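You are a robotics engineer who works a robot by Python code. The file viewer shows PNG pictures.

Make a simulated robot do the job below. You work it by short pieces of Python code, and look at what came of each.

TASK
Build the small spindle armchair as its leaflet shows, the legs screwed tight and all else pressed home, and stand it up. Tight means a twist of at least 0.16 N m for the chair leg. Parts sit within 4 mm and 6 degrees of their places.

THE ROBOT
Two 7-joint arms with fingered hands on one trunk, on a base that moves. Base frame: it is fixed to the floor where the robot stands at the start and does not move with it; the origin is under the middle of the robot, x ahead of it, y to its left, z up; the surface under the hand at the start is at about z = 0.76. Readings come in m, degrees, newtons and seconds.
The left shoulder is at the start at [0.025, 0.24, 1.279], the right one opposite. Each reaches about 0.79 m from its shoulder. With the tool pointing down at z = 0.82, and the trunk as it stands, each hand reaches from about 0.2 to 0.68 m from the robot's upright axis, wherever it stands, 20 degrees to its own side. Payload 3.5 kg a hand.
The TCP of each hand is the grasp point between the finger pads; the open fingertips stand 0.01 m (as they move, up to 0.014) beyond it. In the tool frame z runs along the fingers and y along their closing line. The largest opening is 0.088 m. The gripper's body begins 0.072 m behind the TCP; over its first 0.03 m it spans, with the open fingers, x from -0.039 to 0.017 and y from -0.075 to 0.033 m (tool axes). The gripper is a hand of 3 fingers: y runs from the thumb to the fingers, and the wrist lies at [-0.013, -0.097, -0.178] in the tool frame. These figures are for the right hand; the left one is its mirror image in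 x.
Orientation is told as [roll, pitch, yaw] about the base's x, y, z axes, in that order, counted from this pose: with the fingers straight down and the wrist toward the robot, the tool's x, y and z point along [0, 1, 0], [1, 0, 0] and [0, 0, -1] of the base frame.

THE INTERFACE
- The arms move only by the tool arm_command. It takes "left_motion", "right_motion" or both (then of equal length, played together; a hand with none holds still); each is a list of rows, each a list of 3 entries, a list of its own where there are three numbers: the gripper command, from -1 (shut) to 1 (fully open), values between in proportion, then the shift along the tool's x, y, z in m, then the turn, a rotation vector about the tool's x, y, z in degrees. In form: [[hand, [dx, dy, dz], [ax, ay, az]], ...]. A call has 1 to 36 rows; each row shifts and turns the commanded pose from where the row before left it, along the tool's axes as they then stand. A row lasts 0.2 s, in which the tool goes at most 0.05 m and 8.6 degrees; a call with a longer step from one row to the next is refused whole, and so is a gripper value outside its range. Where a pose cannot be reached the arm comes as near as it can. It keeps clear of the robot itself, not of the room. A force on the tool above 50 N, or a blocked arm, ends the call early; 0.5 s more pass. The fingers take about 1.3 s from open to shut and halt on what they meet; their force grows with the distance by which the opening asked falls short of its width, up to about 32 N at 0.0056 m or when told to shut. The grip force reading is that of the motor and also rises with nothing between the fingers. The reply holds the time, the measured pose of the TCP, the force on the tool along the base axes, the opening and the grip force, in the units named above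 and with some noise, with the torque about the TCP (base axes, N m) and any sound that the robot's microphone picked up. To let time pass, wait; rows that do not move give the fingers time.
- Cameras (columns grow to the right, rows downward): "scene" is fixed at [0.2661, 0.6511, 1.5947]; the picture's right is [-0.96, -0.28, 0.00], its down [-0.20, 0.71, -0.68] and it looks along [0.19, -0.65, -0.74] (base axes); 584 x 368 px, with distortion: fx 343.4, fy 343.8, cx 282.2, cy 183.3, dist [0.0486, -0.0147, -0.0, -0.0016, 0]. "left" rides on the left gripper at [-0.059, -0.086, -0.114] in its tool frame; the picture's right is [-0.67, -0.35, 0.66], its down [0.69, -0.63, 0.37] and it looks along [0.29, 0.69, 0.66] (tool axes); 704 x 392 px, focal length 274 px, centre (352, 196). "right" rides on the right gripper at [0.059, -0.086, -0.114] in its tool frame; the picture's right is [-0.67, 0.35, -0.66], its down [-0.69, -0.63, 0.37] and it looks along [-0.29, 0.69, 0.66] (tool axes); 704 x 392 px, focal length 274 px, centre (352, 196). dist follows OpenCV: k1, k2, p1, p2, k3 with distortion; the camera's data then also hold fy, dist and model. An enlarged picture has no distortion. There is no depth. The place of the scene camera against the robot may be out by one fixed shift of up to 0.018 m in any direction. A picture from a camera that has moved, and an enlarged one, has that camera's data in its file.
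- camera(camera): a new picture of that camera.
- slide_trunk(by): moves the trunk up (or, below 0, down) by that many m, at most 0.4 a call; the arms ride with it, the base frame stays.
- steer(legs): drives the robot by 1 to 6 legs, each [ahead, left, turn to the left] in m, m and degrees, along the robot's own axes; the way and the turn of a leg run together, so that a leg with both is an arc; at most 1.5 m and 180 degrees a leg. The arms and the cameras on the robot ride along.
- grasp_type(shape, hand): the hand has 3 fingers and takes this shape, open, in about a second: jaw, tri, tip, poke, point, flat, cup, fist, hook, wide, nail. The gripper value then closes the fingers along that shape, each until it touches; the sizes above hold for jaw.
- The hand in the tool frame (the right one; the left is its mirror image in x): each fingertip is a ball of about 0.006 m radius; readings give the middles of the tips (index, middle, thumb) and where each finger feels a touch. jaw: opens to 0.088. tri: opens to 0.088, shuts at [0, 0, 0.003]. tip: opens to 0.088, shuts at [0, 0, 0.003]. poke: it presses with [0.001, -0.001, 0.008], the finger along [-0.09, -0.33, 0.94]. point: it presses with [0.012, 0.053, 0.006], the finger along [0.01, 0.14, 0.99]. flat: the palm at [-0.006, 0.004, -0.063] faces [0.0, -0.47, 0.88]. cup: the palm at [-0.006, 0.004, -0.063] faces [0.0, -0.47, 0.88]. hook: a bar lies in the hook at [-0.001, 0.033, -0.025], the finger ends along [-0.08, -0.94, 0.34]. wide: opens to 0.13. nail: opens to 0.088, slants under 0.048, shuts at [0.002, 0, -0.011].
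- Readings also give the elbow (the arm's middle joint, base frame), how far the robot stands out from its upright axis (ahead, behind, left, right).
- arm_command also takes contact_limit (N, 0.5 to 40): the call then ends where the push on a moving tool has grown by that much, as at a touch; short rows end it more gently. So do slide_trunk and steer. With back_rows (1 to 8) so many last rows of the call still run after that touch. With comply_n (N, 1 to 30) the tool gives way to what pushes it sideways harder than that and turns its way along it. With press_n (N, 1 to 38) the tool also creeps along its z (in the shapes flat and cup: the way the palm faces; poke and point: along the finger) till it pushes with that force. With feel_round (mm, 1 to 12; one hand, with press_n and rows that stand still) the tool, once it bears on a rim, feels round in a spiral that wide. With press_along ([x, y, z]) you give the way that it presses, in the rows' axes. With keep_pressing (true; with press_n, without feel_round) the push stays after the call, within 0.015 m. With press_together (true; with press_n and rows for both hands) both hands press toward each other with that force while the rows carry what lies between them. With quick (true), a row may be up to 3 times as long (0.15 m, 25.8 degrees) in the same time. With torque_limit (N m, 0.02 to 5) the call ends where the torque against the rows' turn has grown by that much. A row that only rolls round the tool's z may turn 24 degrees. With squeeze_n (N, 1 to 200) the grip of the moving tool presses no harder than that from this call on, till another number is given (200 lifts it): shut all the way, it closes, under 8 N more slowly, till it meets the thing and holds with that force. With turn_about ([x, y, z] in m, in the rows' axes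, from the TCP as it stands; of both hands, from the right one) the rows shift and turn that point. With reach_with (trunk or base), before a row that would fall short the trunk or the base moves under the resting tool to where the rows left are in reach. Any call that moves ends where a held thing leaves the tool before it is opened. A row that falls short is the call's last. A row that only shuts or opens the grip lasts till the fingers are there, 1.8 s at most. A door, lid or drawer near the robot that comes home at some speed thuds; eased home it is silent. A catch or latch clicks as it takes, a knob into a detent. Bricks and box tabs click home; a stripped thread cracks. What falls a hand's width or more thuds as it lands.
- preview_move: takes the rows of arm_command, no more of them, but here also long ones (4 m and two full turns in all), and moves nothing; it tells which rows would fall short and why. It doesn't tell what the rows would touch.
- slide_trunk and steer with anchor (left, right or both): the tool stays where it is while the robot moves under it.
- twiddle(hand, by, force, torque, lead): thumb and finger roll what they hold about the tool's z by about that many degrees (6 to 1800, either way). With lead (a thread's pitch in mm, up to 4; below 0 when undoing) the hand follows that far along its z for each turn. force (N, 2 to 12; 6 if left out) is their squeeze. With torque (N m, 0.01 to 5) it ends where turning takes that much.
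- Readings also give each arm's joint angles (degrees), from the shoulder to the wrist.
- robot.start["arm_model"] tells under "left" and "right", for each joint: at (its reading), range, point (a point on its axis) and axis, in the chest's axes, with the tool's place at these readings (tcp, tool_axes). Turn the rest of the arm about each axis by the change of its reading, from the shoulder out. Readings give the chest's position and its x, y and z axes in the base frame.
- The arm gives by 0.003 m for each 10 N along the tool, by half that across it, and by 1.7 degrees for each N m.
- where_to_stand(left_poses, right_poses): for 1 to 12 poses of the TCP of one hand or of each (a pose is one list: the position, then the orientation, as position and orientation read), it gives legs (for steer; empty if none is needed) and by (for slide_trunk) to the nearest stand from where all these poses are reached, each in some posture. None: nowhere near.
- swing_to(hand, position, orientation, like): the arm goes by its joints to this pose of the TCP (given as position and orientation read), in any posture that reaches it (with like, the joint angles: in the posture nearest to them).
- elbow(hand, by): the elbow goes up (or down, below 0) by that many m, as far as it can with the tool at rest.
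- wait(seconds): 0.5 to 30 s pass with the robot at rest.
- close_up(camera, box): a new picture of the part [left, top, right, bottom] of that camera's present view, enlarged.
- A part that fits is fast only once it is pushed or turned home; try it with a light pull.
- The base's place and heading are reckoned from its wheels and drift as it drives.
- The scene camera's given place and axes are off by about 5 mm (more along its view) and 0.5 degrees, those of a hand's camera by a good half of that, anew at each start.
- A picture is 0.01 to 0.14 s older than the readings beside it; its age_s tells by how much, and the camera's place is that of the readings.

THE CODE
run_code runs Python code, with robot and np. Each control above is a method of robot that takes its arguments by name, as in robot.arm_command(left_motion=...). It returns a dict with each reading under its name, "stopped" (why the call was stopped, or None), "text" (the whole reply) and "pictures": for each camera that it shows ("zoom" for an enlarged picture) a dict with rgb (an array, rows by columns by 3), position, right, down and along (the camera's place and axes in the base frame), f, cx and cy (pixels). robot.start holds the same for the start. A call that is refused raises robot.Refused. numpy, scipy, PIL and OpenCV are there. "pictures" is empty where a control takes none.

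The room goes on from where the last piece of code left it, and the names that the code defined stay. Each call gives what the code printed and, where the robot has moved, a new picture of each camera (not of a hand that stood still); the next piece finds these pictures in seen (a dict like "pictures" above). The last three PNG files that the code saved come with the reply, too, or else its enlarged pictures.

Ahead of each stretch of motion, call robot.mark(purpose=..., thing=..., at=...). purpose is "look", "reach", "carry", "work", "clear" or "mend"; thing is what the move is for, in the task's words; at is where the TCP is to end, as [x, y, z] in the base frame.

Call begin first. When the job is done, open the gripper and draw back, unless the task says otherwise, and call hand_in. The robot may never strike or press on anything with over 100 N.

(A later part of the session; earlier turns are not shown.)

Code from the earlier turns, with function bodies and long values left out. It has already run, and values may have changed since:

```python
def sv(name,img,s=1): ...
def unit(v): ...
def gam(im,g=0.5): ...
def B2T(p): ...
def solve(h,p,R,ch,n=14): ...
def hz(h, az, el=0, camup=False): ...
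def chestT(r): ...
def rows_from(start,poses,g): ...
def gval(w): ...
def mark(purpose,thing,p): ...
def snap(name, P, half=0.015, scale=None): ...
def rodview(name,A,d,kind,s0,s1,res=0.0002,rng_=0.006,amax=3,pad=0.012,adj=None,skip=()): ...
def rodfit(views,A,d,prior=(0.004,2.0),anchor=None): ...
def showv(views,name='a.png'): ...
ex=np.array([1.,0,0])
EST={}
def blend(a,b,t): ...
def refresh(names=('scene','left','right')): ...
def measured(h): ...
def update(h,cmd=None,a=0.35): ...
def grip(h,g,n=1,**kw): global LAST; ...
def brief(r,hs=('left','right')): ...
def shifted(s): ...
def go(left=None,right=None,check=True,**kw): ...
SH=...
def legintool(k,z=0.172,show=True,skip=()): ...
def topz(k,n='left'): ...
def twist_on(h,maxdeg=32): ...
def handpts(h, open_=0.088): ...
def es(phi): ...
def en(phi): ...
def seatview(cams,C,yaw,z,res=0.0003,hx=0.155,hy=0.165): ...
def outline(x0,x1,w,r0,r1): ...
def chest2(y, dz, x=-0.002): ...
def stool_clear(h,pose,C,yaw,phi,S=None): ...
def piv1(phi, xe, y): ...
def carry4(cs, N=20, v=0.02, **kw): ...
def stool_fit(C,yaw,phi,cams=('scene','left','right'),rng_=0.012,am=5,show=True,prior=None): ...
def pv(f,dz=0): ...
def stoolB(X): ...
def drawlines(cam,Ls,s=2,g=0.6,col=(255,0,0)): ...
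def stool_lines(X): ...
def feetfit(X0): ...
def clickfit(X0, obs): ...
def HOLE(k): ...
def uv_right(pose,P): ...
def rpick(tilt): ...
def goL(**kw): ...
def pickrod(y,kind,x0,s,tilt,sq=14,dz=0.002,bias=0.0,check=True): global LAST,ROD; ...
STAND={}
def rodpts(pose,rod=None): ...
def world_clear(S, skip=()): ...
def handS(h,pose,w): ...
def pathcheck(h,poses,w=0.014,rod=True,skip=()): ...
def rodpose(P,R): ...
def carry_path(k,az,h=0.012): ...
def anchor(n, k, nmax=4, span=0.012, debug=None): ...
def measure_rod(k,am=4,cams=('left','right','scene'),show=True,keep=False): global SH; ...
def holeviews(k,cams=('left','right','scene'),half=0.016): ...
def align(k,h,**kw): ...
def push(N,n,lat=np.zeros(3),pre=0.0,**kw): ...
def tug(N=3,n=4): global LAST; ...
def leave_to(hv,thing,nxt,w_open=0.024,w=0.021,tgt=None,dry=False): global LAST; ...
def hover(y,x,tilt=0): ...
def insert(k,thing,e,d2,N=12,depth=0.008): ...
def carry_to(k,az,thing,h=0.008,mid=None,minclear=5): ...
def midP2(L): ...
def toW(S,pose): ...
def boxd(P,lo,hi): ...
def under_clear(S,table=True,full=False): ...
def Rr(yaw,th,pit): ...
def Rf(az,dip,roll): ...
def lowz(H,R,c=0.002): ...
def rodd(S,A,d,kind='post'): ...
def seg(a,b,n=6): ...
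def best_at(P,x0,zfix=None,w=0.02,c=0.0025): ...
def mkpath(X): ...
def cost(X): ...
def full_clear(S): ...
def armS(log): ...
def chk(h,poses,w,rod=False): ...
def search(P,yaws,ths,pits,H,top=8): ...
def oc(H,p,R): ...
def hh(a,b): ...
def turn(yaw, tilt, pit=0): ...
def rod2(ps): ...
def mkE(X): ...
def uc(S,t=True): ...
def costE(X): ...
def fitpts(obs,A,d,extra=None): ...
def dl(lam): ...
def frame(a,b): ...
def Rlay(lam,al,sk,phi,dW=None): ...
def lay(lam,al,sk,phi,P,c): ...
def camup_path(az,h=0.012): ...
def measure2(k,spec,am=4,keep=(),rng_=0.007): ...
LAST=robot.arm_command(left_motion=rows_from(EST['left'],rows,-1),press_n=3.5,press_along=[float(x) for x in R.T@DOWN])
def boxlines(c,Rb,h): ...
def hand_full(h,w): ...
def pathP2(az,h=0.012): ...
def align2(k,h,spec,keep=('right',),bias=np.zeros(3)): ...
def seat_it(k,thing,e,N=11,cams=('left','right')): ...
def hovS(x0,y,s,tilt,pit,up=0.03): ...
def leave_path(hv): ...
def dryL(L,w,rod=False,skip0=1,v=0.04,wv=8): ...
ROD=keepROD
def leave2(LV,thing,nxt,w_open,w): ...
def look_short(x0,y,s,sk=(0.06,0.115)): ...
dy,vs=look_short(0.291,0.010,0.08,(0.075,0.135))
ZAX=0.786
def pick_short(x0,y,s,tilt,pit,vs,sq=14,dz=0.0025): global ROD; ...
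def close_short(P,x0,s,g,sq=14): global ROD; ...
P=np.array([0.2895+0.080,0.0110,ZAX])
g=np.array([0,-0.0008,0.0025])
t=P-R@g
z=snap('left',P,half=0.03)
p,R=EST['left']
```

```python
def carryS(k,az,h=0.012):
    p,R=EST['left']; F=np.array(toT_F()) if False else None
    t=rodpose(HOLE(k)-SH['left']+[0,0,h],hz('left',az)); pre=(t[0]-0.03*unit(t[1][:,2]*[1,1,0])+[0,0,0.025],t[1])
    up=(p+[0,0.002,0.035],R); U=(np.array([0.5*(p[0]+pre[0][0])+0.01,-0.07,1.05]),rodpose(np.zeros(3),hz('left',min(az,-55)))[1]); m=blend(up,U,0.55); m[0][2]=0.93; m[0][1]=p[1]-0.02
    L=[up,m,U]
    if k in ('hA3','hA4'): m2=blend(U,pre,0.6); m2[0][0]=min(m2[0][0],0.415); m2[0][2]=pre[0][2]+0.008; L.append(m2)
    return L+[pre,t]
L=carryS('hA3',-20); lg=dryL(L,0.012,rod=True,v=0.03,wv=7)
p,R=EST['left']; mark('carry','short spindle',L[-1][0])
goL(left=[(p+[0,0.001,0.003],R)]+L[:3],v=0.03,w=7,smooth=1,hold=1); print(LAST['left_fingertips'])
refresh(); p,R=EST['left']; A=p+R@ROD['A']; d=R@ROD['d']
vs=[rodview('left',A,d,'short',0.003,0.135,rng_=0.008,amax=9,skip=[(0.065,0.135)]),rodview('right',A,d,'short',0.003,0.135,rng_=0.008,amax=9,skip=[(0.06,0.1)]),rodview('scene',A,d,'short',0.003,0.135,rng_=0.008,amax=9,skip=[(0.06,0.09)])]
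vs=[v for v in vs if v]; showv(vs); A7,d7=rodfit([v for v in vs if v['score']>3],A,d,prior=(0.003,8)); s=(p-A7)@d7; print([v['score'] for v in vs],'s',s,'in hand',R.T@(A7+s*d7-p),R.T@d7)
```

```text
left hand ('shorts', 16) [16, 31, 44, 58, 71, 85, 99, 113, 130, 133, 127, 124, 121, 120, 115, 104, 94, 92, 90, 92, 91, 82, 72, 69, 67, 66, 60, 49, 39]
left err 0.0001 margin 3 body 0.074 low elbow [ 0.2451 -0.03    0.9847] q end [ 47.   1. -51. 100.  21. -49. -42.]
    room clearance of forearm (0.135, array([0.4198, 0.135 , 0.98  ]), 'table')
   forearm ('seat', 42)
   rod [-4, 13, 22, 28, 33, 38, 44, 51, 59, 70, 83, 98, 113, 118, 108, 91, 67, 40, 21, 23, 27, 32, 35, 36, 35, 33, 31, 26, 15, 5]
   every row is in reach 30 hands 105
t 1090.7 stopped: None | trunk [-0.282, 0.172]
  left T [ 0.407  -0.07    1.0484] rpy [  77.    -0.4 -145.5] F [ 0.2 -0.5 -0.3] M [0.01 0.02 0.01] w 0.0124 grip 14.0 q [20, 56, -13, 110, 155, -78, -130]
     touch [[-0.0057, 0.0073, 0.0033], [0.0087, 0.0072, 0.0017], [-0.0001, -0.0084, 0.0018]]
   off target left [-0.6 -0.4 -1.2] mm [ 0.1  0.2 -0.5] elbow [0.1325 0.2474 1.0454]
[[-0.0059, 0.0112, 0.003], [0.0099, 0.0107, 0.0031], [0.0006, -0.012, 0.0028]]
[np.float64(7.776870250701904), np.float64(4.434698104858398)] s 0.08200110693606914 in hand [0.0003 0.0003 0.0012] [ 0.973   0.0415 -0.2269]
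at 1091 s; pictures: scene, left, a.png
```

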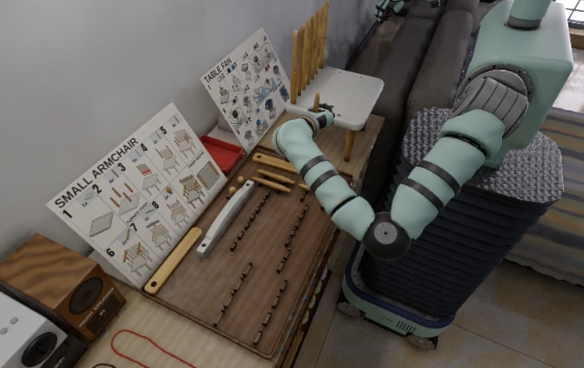

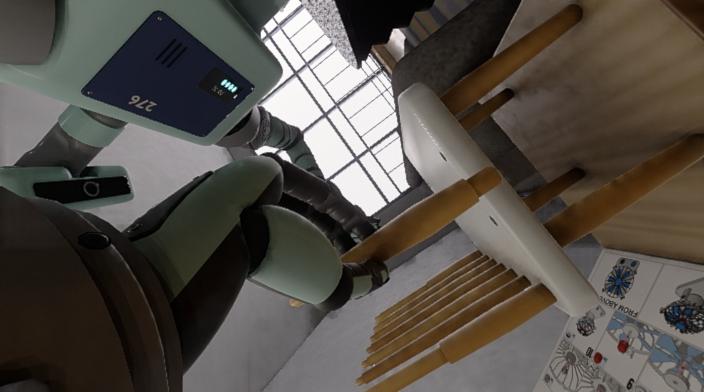

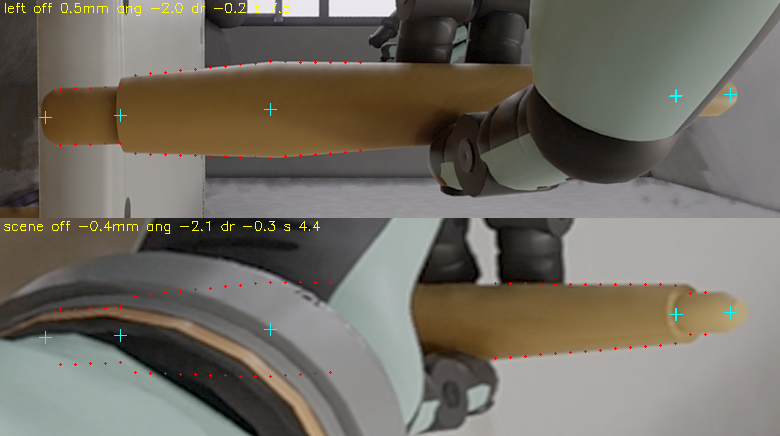

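```python
ROD=dict(kind='short',A=R.T@(A7-p),d=R.T@d7)
def cross(k,az,h=0.012):
    U=EST['left']; t=rodpose(HOLE(k)-SH['left']+[0,0,h],hz('left',az)); pre=(t[0]-0.03*unit(t[1][:,2]*[1,1,0])+[0,0,0.025],t[1])
    m1=blend(U,pre,0.2); m1[0][2]=pre[0][2]+0.012; m2=blend(U,pre,0.6); m2[0][0]=min(m2[0][0],0.415); m2[0][2]=pre[0][2]+0.012
    return [m1,m2,pre,t]
L=cross('hA3',-22); lg=dryL(L,0.012,rod=True,v=0.03,wv=7); print([np.round(l[3],2) for l in lg[::3]])
assert min(full_clear(S)[1] for S in armS(lg))>25
goL(left=L,v=0.03,w=7,smooth=1,hold=1); assert not LAST['stopped']
SPS={'left':(0.003,0.064,[]),'right':(0.003,0.135,[(0.06,0.105)]),'scene':(0.003,0.135,[(0.06,0.1)])}
e,d2,ok=measure2('hA3',SPS,am=5,rng_=0.007); holeviews('hA3')
```

```text
left hand ('seat', 36) [114, 114, 100, 93, 92, 91, 85, 73, 69, 66, 64, 57, 46, 36]
left err 0.0001 margin 17 body 0.068 low elbow [ 0.226  -0.0377  0.9712] q end [ 43.  -1. -47.  99.  26. -47. -52.]
    room clearance of forearm (0.132, array([ 0.226 , -0.0377,  0.9712]), 'table')
   forearm ('seat', 36)
   rod [86, 67, 52, 42, 42, 42, 42, 41, 39, 37, 35, 32, 26, 15, 5]
   every row is in reach 15 hands 108
[array([0.15, 0.24, 1.05]), array([0.2 , 0.21, 1.05]), array([0.24, 0.15, 1.03]), array([0.24, 0.03, 0.98]), array([ 0.23, -0.05,  0.97])]
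t 1095.2 stopped: None | trunk [-0.282, 0.172]
  left T [ 0.4503 -0.4426  1.0522] rpy [  76.9   -2.7 -111.5] F [ 0.7  0.2 -0.1] M [-0.02  0.01  0.02] w 0.0113 grip 14.0 q [49, 4, -52, 101, 22, -46, -39]
     touch [[-0.0039, 0.0077, 0.0026], [0.0082, 0.0071, -0.0003], [-0.0009, -0.0081, 0.0022]]
   off target left [-1.   0.1  2. ] mm [-0.3  0.1  0.2] elbow [ 0.2586 -0.0289  0.9968]
 left:[ 0.8 -0.2  1.9]['A3'] right:[-1.  -0.4  0.1]['A3', 'A4', 'A1', 'A2'] scene:[ 0.1  0.1 -0. ]['A1', 'A2']
   tilt [-7.8  6.7] end - hole mm [ 9.5 -8.5 15.3] in hand [-0.0761  0.0012  0.0319] [ 0.9221 -0.0138 -0.3868] [('l', 7.1, -0.2), ('r', 2.8, 8.8), ('s', 5.6, 0.5)]
at 1095 s; pictures: scene, left, a.png, b.png
```

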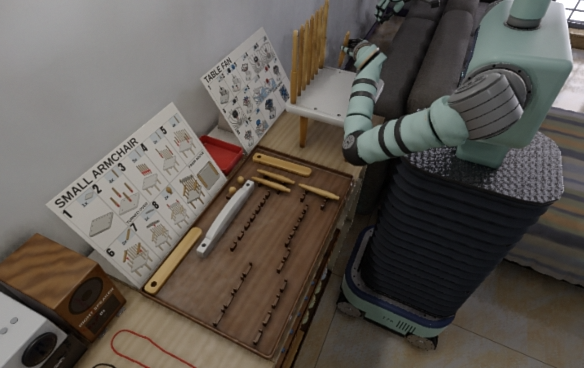

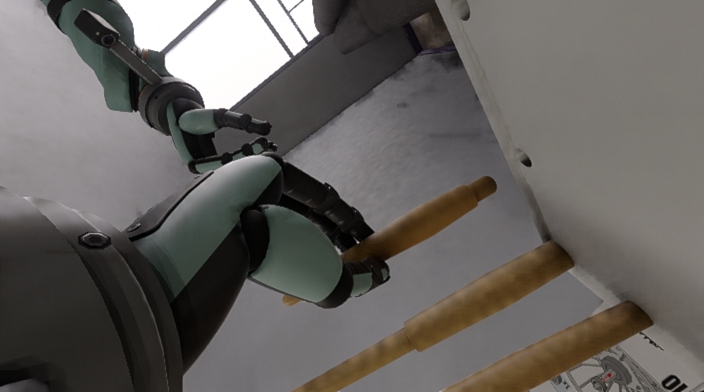

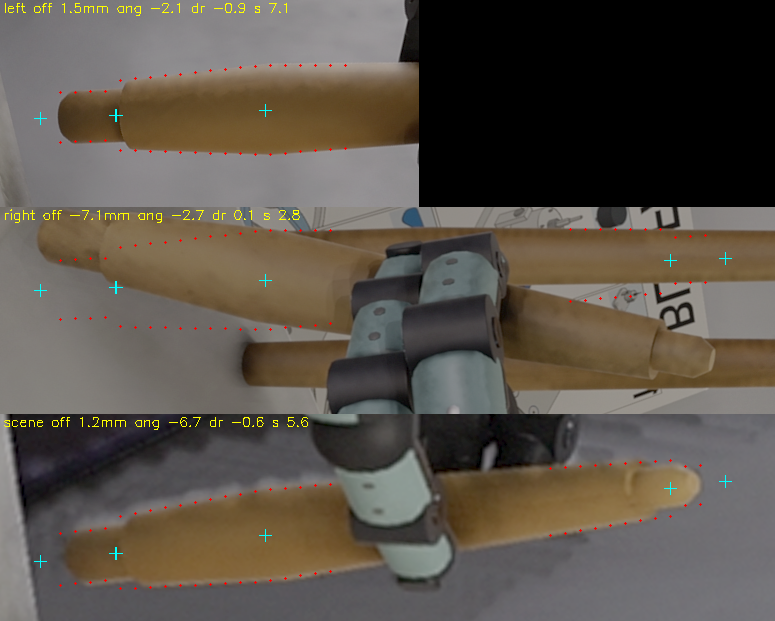

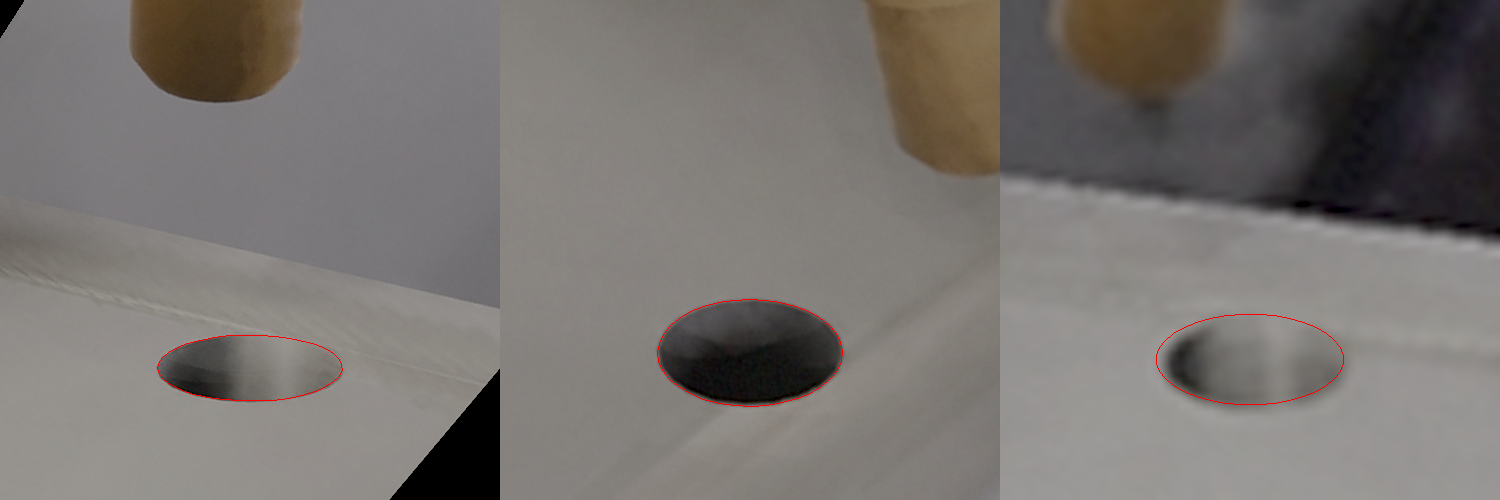

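```python
e,d2,ok=measure2('hA3',SPS,am=3,rng_=0.004,keep=('left','right','scene')); assert len(ok)==3
k='hA3'; p,R=EST['left']; t=rodpose(HOLE(k)-SH['left']+[0,0,0.004],R); print(full_clear(toW(hand_full('left',0.012),t)),t[0]-p)
go(left=[t],v=0.008,w=4,hold=1,quiet=True); EST['left']=measured('left'); print(LAST['left_touch'],LAST['left_gripper_width'])
e,d2,ok=measure2(k,SPS,am=6,rng_=0.007,keep=('right','scene')); holeviews(k)
```

```text
tilt [-8.3  6.8] end - hole mm [ 10.8 -10.2  15.7] in hand [-0.0754  0.0024  0.0336] [ 0.9182 -0.0126 -0.3958] [('l', 7.8, -0.1), ('r', 5.2, -0.0), ('s', 6.3, -0.2)]
('hP2_', 55) [ 0.0011  0.0004 -0.0099]
[[-0.0039, 0.008, 0.0029], [0.0083, 0.0068, 0.0013], [0.001, -0.0079, 0.0024]] 0.0112
 left:[ 1.7 -0.3  2.5]['A3', 'A4']
   tilt [-4.6  1.7] end - hole mm [3.5 4.3 3.5] in hand [-0.0744 -0.0028  0.0354] [ 0.8804 -0.0114 -0.4741] [('l', 7.3, 0.5), ('r', 3.2, 0.0), ('s', 6.1, 0.2)]
at 1096 s; pictures: scene, left, a.png, b.png
```

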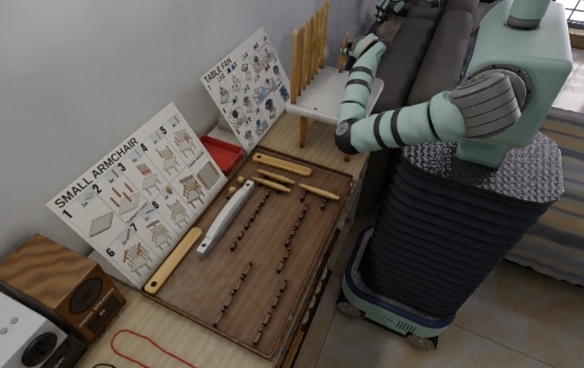

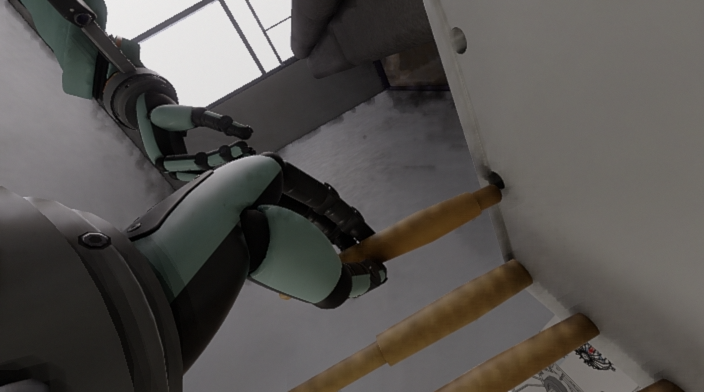

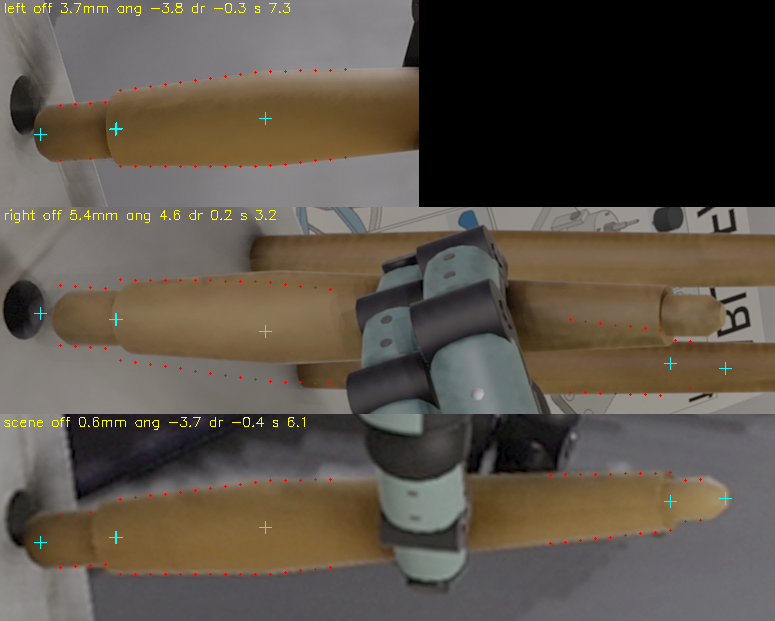

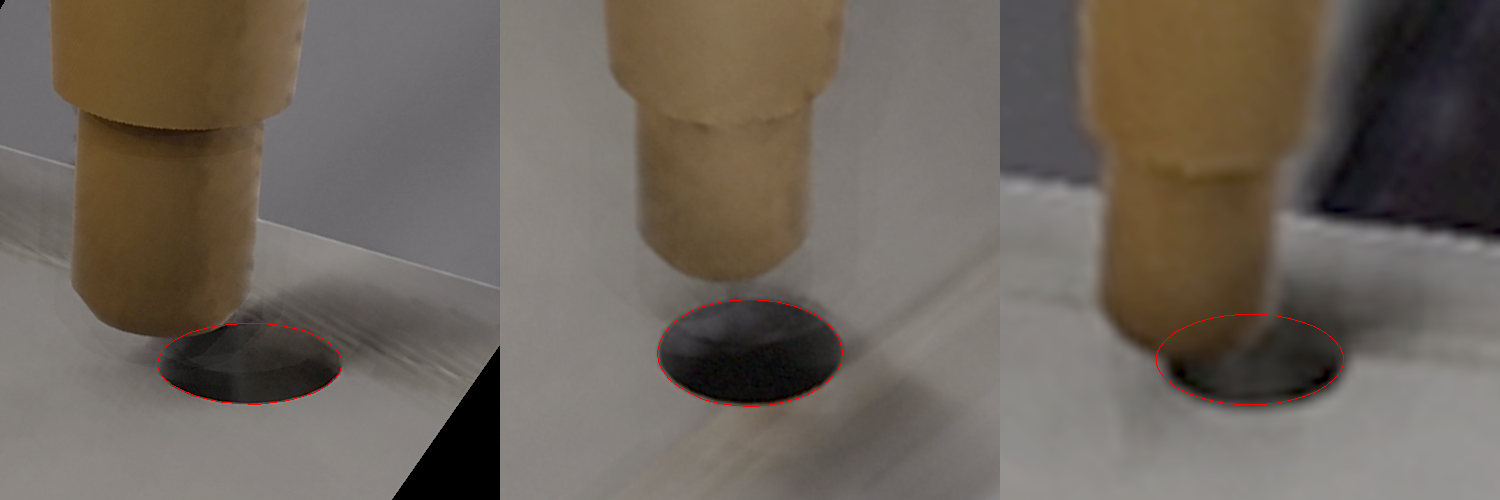

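```python
ROD['d']=unit(ROD['d']+np.array([0,0.03,0.03]))
SPS={'left':(0.003,0.064,[]),'right':(0.003,0.135,[(0.04,0.112)]),'scene':(0.003,0.135,[(0.06,0.1)])}
e,d2,ok=measure2(k,SPS,am=4,rng_=0.003,keep=('left','right','scene')); assert len(ok)==3 and abs(e[0]-0.004)<0.0012 and abs(e[1]-0.0042)<0.0012
p,R=EST['left']; zt=unit(R[:,2]*[1,1,0]); t=rodpose(HOLE(k)-SH['left']+[0,0,0.0025]-0.0013*zt,R); print(t[0]-p)
mark('work','short spindle',t[0]-[0,0,0.017])
rows=[blend((p,R),t,0.7),t,(t[0]-[0,0,0.004],t[1]),(t[0]-[0,0,0.008],t[1]),(t[0]-[0,0,0.010],t[1])]
LAST=robot.arm_command(left_motion=rows_from(EST['left'],rows,-1),contact_limit=2.5); update('left'); EST['left']=measured('left'); brief(LAST,['left'])
refresh(); holeviews(k)
```

```text
tilt [-4.9  2. ] end - hole mm [4.  3.5 3.6] in hand [-0.074  -0.0023  0.0361] [ 0.8771 -0.0151 -0.4801] [('l', 7.4, 0.6), ('r', 3.6, -0.0), ('s', 6.1, -0.3)]
[ 0.0018 -0.006  -0.0011]
t 1097.9 stopped: stopped in row 5 (left hand): the force on the tool changed by as much as was asked; the commanded pose now lies on the row's line, as far along as the tool got | trunk [-0.282, 0.172]
  left T [ 0.4551 -0.4478  1.0361] rpy [  61.3    0.9 -111.5] F [-0.2  0.3  0.2] M [ 0.01 -0.03  0.  ] w 0.0124 grip 14.0 q [61, 7, -55, 96, 42, -58, -28]
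     touch [[-0.004, 0.0086, 0.0028], [0.008, 0.0071, 0.0012], [0.0003, -0.0084, 0.0021]]
  + stopped in row 5 (left hand) the force on the tool changed by as much as was asked; the commanded pose now lies on the row's line, as far along as the tool got
at 1098 s; pictures: scene, left, a.png, b.png
```

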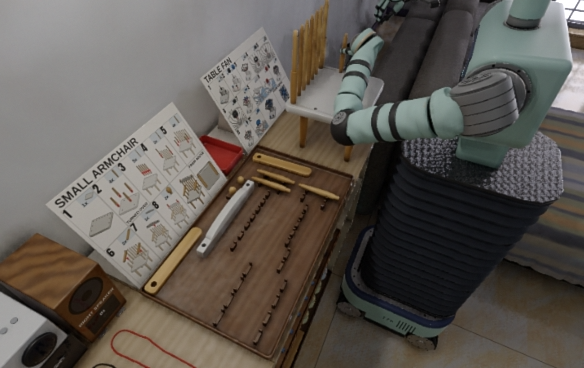

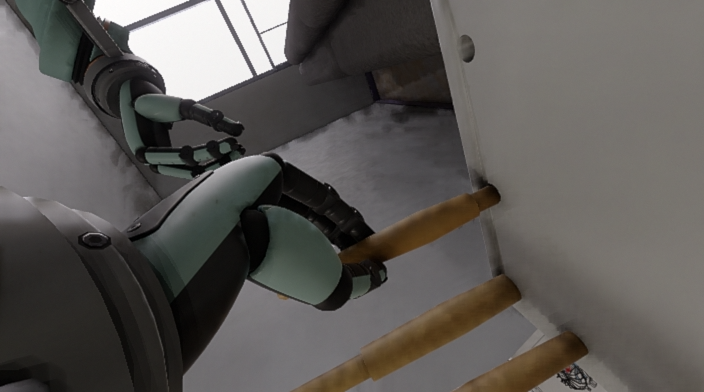

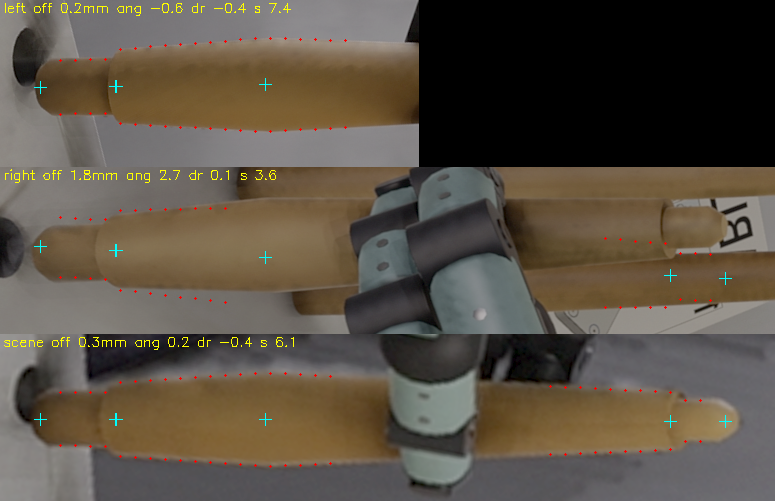

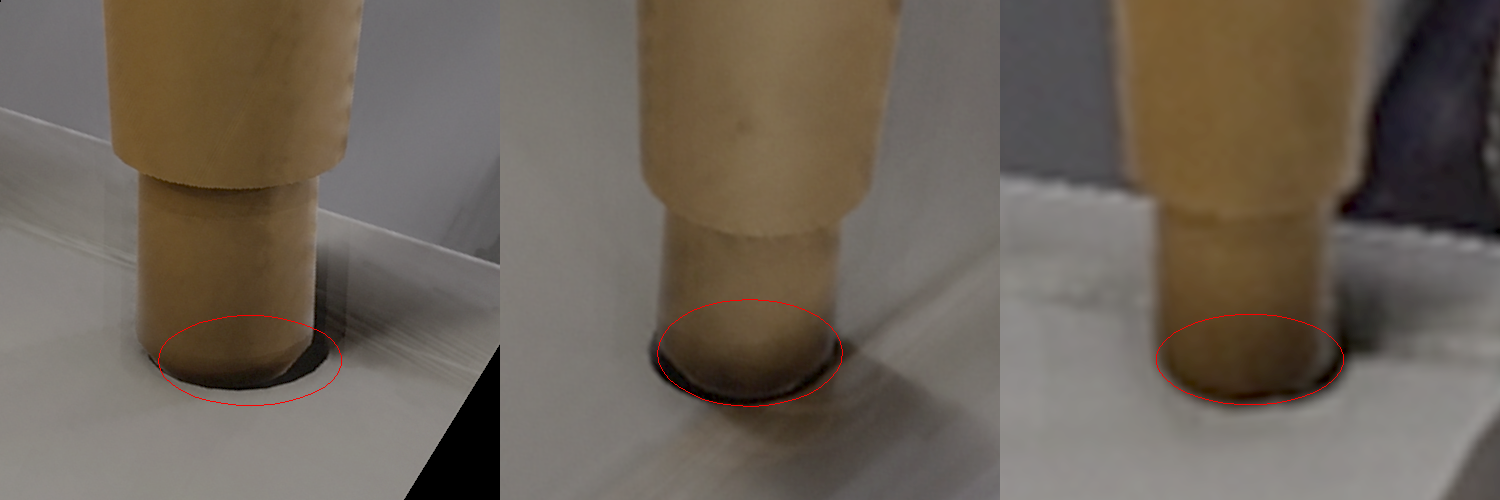

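```python
p,R=EST['left']; SH['left']=np.array([0.001,-0.0003,0.002])
A=HOLE(k)+[0,0,-0.001]; G=p+SH['left']+R@np.array([0,-0.001,0.002]); d=unit(G-A); print('lean',np.degrees(d[:2]))
vs=[rodview('left',A,d,'short',0.006,0.064,rng_=0.003,amax=3,adj=shifted(SH['left'])),rodview('right',A,d,'short',0.006,0.135,rng_=0.002,amax=2,skip=[(0.045,0.112)],adj=shifted(SH['right'])),rodview('scene',A,d,'short',0.006,0.135,rng_=0.003,amax=3,skip=[(0.06,0.1)],adj=shifted(SH['scene']))]
showv(vs); A2,d2=rodfit(vs,A,d,prior=(0.001,3)); print('lean',np.degrees(d2[:2]),[v['score'] for v in vs])
lat=-0.08*d2*[1,1,0]; print(lat); assert np.linalg.norm(lat)<0.008
push(4,3,lat=lat); refresh(); holeviews(k); print(LAST.get('left_touch'))
```

```text
lean [ 3.3056 -2.966 ]
lean [ 0.4796 -3.7419] [np.float64(7.318535327911377), np.float64(5.492358207702637), np.float64(5.794552326202393)]
[-0.0007  0.0052 -0.    ]
t 1099.4 stopped: None | trunk [-0.282, 0.172]
  left T [ 0.4529 -0.4427  1.0316] rpy [  61.4    0.8 -111.5] F [ 0.  -0.6 -0.2] mean [-0.27 -0.49  0.18] M [-0.01 -0.02  0.02] w 0.0123 grip 14.1 q [60, 8, -55, 97, 41, -57, -28]
     touch [[-0.0044, 0.0071, 0.0027], [0.0081, 0.0061, -0.0005], [-0.0004, -0.0081, 0.0023]]
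     went mm [-1.9  5.  -4.9] tips [[-0.004, 0.011, 0.0028], [0.0089, 0.0093, 0.0019], [-0.0005, -0.0109, 0.0017]] []
[[-0.0044, 0.0071, 0.0027], [0.0081, 0.0061, -0.0005], [-0.0004, -0.0081, 0.0023]]
at 1099 s; pictures: scene, left, a.png, b.png
```

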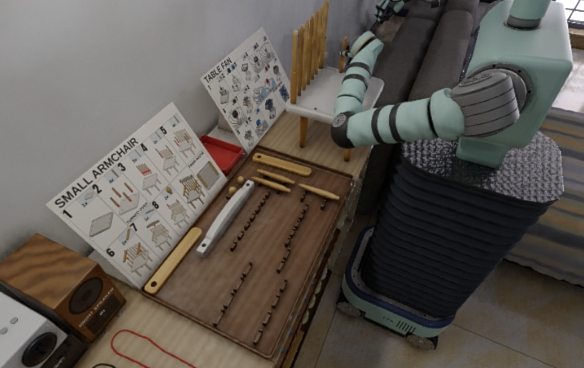

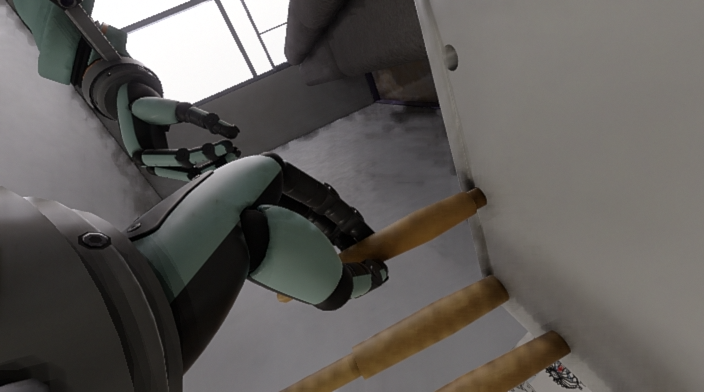

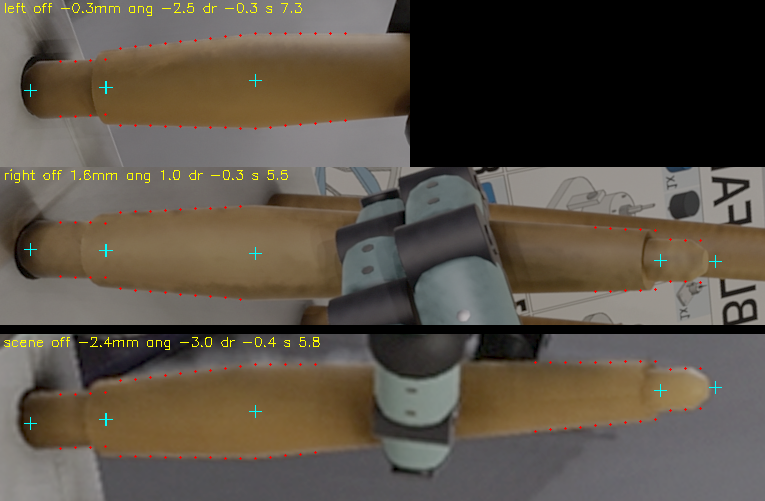

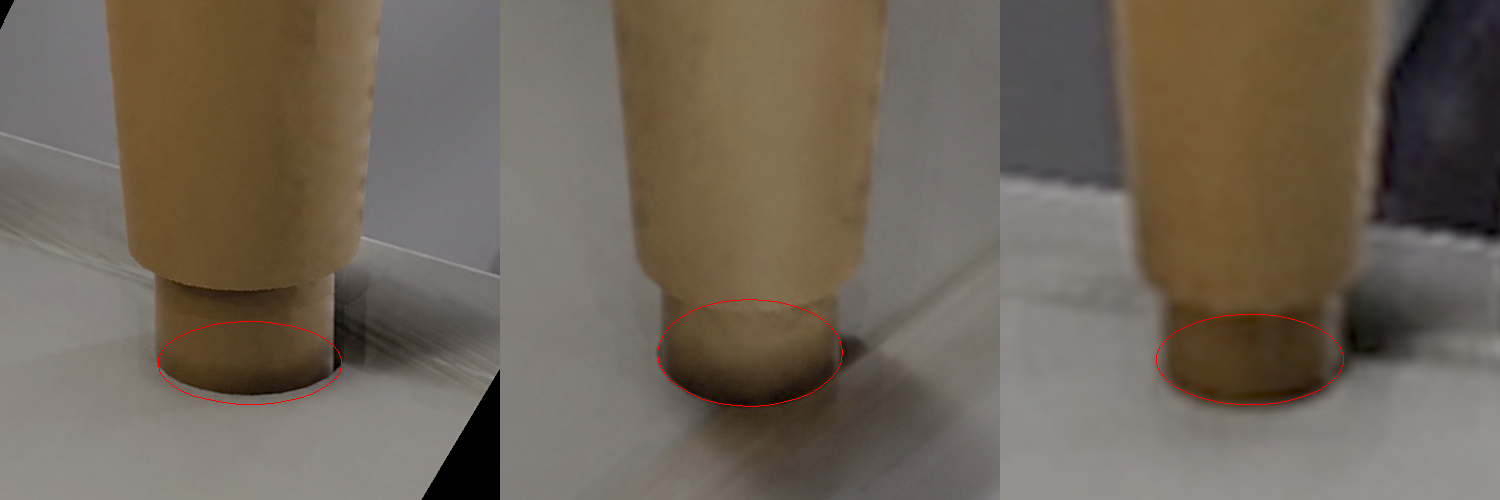

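```python
push(10,7); print(LAST.get('heard'))
refresh(); holeviews(k)
```

```text
t 1101.1 stopped: None | trunk [-0.282, 0.172]
  left T [ 0.4511 -0.4428  1.0214] rpy [  61.5    0.7 -111.5] F [ 0.7 -2.9  9.1] mean [ 0.24 -1.11  4.62] M [-0.06  0.06  0.06] w 0.0124 grip 13.5 q [59, 8, -56, 97, 40, -56, -29]
     touch [[-0.0031, 0.0078, 0.0023], [0.0077, 0.0068, 0.0009], [0.0018, -0.0068, 0.0019]]
  + heard snap
     went mm [ -1.4   0.  -10. ] tips [[-0.0032, 0.0113, 0.0028], [0.0089, 0.0093, 0.0019], [0.0017, -0.0113, 0.0013]] ['heard: snap']
snap
at 1101 s; pictures: scene, left, b.png
```

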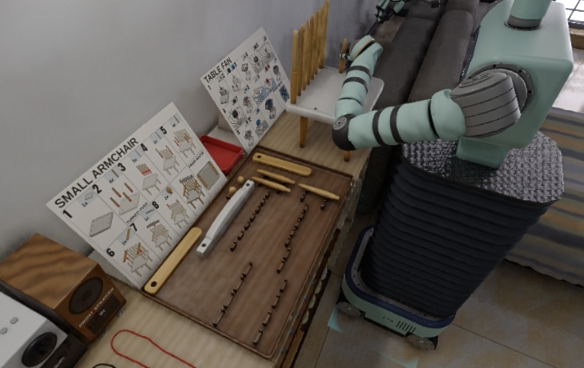

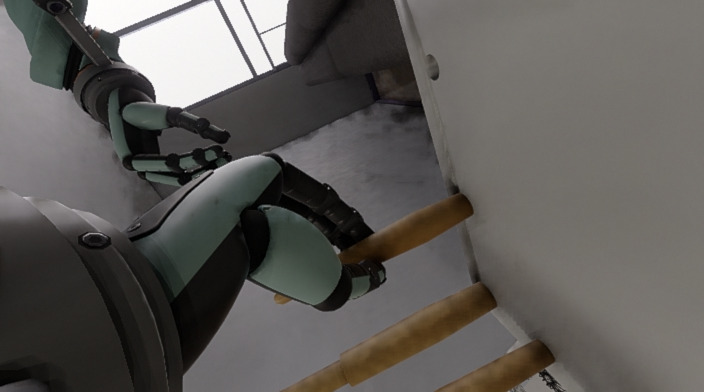

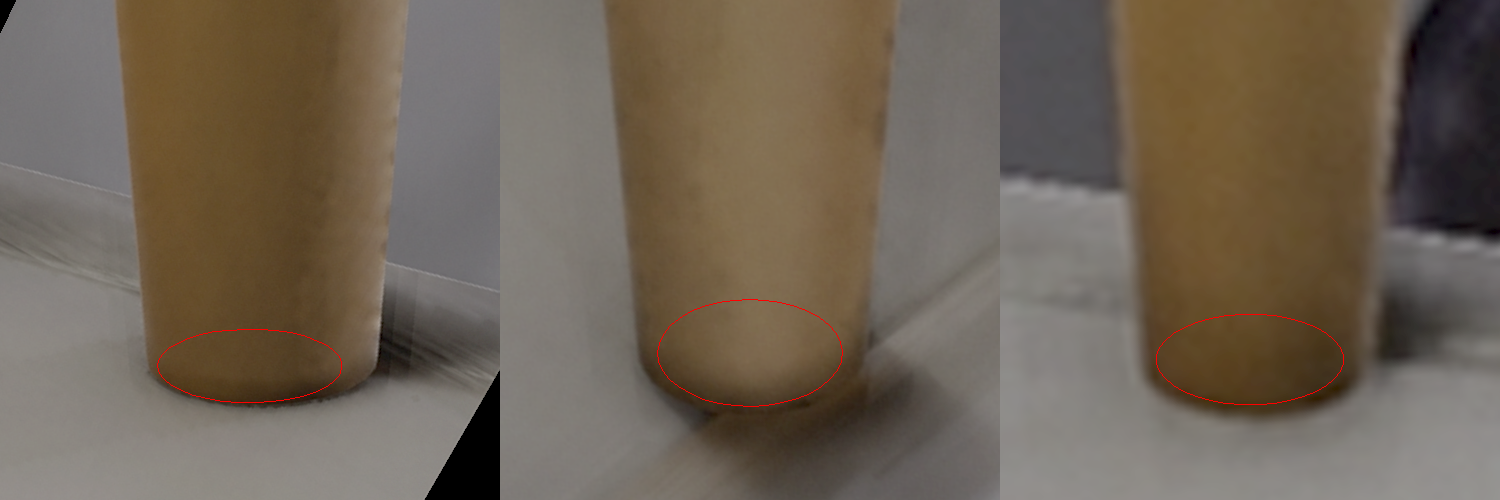

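```python
STAND['hA3']='short'
keepROD=ROD; al=np.radians(1); dd=np.array([np.cos(al),0,-np.sin(al)]); ROD=dict(kind='short',A=np.array([0,-0.0008,0.003])-0.08*dd,d=dd)
for k,azs in (('hA4',(-5,2,9)),('hA1',(-45,-30)),('hA2',(-55,-45))):
    for az in azs:
        t=rodpose(HOLE(k)+[0,0,-0.016],hz('left',az)); so=solve('left',t[0],t[1],chestT(LAST),n=14)
        print(k,az,full_clear(toW(hand_full('left',0.02),t)),[(np.round(s[1]),round(s[2],3),np.round(s[3],2)) for s in so[:2]])
ROD=keepROD
hv=hovS(0.2895,-0.0265,0.080,0,1); LV=leave_path(hv); lg=dryL(LV,0.02,skip0=0)
```

```text
hA4 -5 ('seat', 14) [(array([  89.,    1., -101.,  103.,   12., -100.,   54.]), np.float64(0.059), array([ 0.33, -0.1 ,  1.16])), (array([ 23., -10., -62., 103., -28., -50., -31.]), np.float64(-0.007), array([ 0.13, -0.08,  0.93]))]
hA4 2 ('seat', 26) [(array([  87.,   -3.,  -99.,  100.,   18., -108.,   55.]), np.float64(0.047), array([ 0.32, -0.12,  1.14])), (array([ 43.,  -6., -74.,  99., 115.,  77., 139.]), np.float64(0.047), array([ 0.22, -0.08,  0.97]))]
hA4 9 ('seat', 36) [(array([  85.,   -7.,  -97.,   95.,   23., -116.,   56.]), np.float64(0.044), array([ 0.31, -0.14,  1.13])), (array([ 43., -11., -74.,  95., -24., -84.,   6.]), np.float64(0.036), array([ 0.2 , -0.1 ,  0.97]))]
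hA1 -45 ('seat', 48) [(array([ 34.,  49., -42., 109., -51.,  36.,  -0.]), np.float64(0.19), array([0.2 , 0.2 , 1.04])), (array([  19.,   19.,  -11.,  108., -102.,   73.,   11.]), np.float64(0.131), array([0.14, 0.09, 0.93]))]
hA1 -30 ('seat', 47) [(array([ 33.,  52., -49., 119., -68.,   7.,  31.]), np.float64(0.195), array([0.19, 0.21, 1.04])), (array([ 32.,  51., -47., 119., -74.,   8.,  35.]), np.float64(0.194), array([0.19, 0.21, 1.04]))]
hA2 -55 ('seat', 48) [(array([ 45.,  64., -64., 119., -16.,  34., -31.]), np.float64(0.205), array([0.21, 0.24, 1.11])), (array([ 49.,  65., -70., 119.,  -7.,  34., -39.]), np.float64(0.205), array([0.22, 0.24, 1.13]))]
hA2 -45 ('seat', 48) [(array([   6.,   12.,   -8.,  124., -114.,   82.,   12.]), np.float64(0.103), array([0.07, 0.07, 0.91])), (array([   8.,   25.,  -15.,  124., -102.,   66.,   17.]), np.float64(0.138), array([0.08, 0.12, 0.93]))]
left hand ('hA3_', 7) [7, 26, 50, 82, 99, 101, 103, 98, 88, 87, 97, 104, 98, 96, 98, 61, 29, 8]
left err 0.0000 margin 13 body 0.093 low elbow [0.1448 0.2243 1.0239] q end [ 22.  52. -33. 103. 107. -80. -37.]
    room clearance of forearm (0.15, array([0.3857, 0.0704, 0.9951]), 'table')
   forearm ('seat', 77)
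   every row is in reach 18 hands 115
at 1101 s; pictures: scene
```

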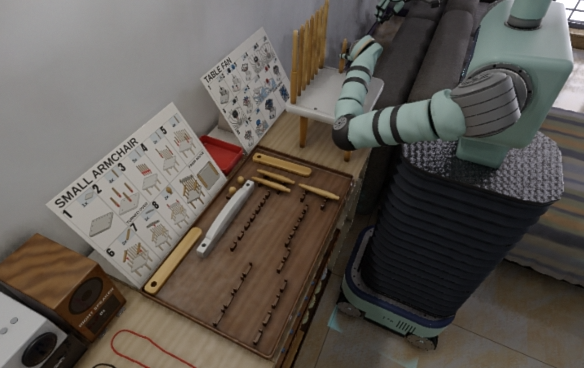

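```python
leave2(LV,'short spindle','second short spindle',0.02,0.02)
dy,vs=look_short(0.2895,-0.027,0.08,(0.075,0.135))
keepROD=ROD; ROD=dict(kind='short',A=np.array([0,-0.0008,0.003])-0.08*dd,d=dd)
def carryS(k,az,h=0.012):
    p,R=EST['left']
    t=rodpose(HOLE(k)-SH['left']+[0,0,h],hz('left',az)); pre=(t[0]-0.03*unit(t[1][:,2]*[1,1,0])+[0,0,0.025],t[1])
    up=(p+[0,0.001,0.035],R); U=(np.array([0.5*(p[0]+pre[0][0])+0.02,-0.07,1.06]),rodpose(np.zeros(3),hz('left',min(az,-55)))[1]); m=blend(up,U,0.55); m[0][2]=0.93; m[0][1]=p[1]-0.015
    L=[up,m,U]
    if k in ('hA3','hA4'):
        m1=blend(U,pre,0.25); m1[0][2]=1.085; m1[0][0]=0.385; m2=blend(U,pre,0.7); m2[0][0]=0.36; m2[0][2]=1.085; L+=[m1,m2]
    return L+[pre,t]
for az in (-4,):
    L=carryS('hA4',az); L.append((L[-1][0]-[0,0,0.027],L[-1][1])); lg=dryL(L,0.012,rod=True,v=0.034,wv=8); print([np.round(l[3],2) for l in lg[::4]])
ROD=keepROD
```

```text
t 1103.3 stopped: None | trunk [-0.282, 0.172]
  left T [ 0.4521 -0.4418  1.0213] rpy [  61.4    0.7 -111.5] F [-0.5 -0.8  0.2] mean [ 0.13 -0.24  0.84] M [-0.01 -0.    0.03] w 0.0198 grip 0.1 q [59, 8, -56, 97, 40, -56, -28]
     tips [[-0.0034, 0.0149, 0.0029], [0.0086, 0.016, 0.0027], [0.0004, -0.0157, 0.0021]]
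t 1107.5 stopped: None | trunk [-0.282, 0.172]
  left T [ 0.3714 -0.0241  0.8168] rpy [ -1.    0.3 -90.1] F [ 0.7 -0.1  0.8] M [-0.01 -0.01  0.02] w 0.02 grip 0.0 q [25, 55, -38, 103, 108, -75, -38]
   off target left [ 0.9  2.3 -0.8] mm [ 0.3 -0.  -0.1] elbow [0.152  0.2316 1.0411]
[('left', np.float64(1.1), np.float64(7.7), array([ 0.  ,  0.87, -0.5 ])), ('right', np.float64(4.5), np.float64(0.1), array([-0.  ,  0.53,  0.85]))] dy 1.3
left hand ('seat', 17) [46, 59, 70, 81, 91, 102, 113, 112, 112, 111, 113, 118, 122, 117, 110, 109, 110, 99, 70, 50, 47, 50, 55, 57, 45, 25, 17]
left err 0.0001 margin 3 body -0.045 low elbow [0.0859 0.0086 0.9063] q end [  8. -19. -57. 101. -29. -38. -54.]
    room clearance of forearm (0.155, array([0.1035, 0.0614, 0.9145]), 'table')
   forearm ('seat', 79)
   rod [25, 41, 46, 48, 50, 53, 56, 62, 72, 88, 106, 114, 110, 98, 78, 55, 40, 40, 40, 40, 40, 39, 37, 34, 28, 14, -6, -6]
   left hand would fall short: row 24 (row 24: the arm would meet the robot's body; short by 0.032 m and 4.0 degrees; another posture of the arm reaches the last pose; with reach_with the robot looks for a place from which the rows are in reach) 28 hands 108
[array([0.15, 0.25, 1.05]), array([0.09, 0.25, 1.04]), array([0.06, 0.23, 1.  ]), array([0.09, 0.2 , 0.98]), array([0.11, 0.14, 0.94]), array([ 0.06, -0.04,  0.91]), array([ 0.05, -0.12,  0.93])]
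at 1107 s; pictures: scene, left, a.png
```

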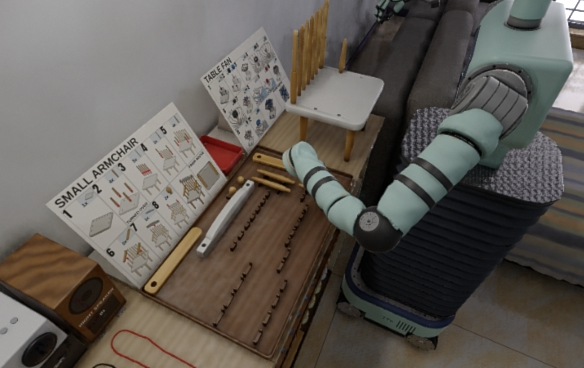

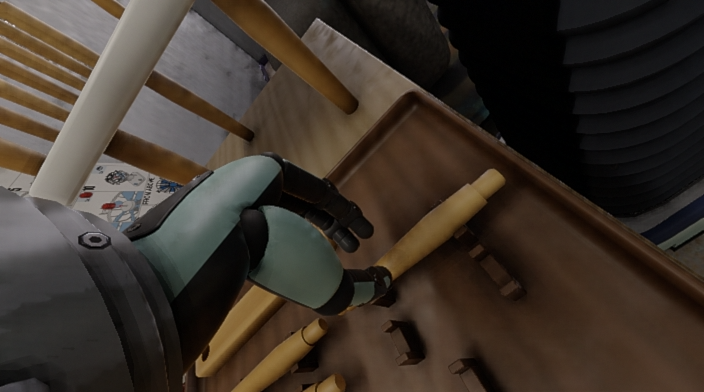

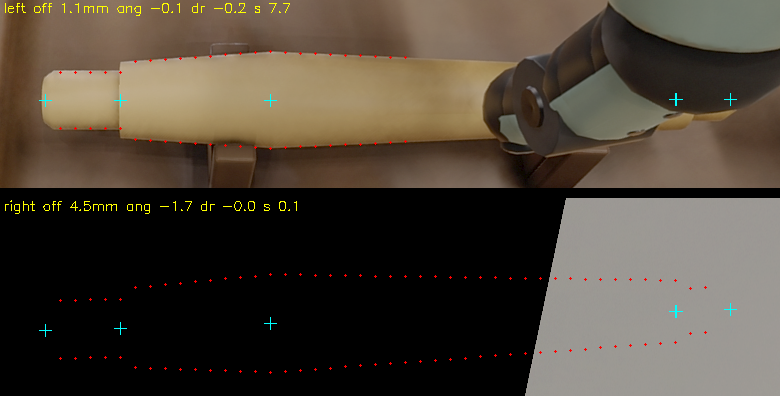

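```python
mark('reach','second short spindle',hv[0]+hv[1][:,2]*0.027)
LAST=robot.elbow(hand='left',by=0.17); update('left'); EST['left']=measured('left'); brief(LAST,['left']); print(B2T(LAST['left_elbow']))
dy,vs=look_short(0.2895,-0.027,0.08,(0.075,0.135))
keepROD=ROD; ROD=dict(kind='short',A=np.array([0,-0.0008,0.003])-0.08*dd,d=dd)
for az in (-4,):
    L=carryS('hA4',az); L.append((L[-1][0]-[0,0,0.027],L[-1][1])); lg=dryL(L,0.012,rod=True,v=0.034,wv=8); print([np.round(l[3],2) for l in lg[::4]])
ROD=keepROD
```

```text
t 1109.3 stopped: None | trunk [-0.282, 0.172]
  left T [ 0.372  -0.025   0.8151] rpy [ -0.9   0.4 -90.1] F [ 1.1  0.1 -0.6] M [-0.04  0.02 -0.03] w 0.02 grip 0.1 q [75, 67, -111, 104, 141, -26, -74]
[0.2572 0.2242 1.1997]
[('left', np.float64(0.8), np.float64(7.8), array([ 0.  ,  0.87, -0.49])), ('right', np.float64(-6.2), np.float64(0.1), array([-0.  ,  0.53,  0.85]))] dy 0.9
left hand ('seat', 17) [45, 59, 69, 80, 91, 102, 112, 111, 111, 111, 112, 118, 122, 117, 110, 109, 110, 99, 70, 50, 47, 50, 55, 57, 45, 25, 17]
left err 0.0002 margin 3 body -0.045 low elbow [ 0.0878 -0.0402  0.9098] q end [  8. -19. -57. 101. -29. -38. -54.]
    room clearance of forearm (0.136, array([0.1368, 0.0676, 0.9245]), 'table')
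   forearm ('seat', 79)
   rod [24, 40, 45, 47, 50, 53, 56, 61, 72, 88, 106, 113, 109, 98, 78, 55, 40, 40, 40, 40, 40, 39, 37, 34, 28, 14, -6, -6]
   every row is in reach 28 hands 108
[array([0.24, 0.24, 1.23]), array([0.17, 0.28, 1.2 ]), array([0.11, 0.29, 1.13]), array([0.1 , 0.26, 1.04]), array([0.17, 0.24, 1.06]), array([0.11, 0.01, 0.91]), array([ 0.06, -0.12,  0.93])]
at 1109 s; pictures: scene, a.png
```

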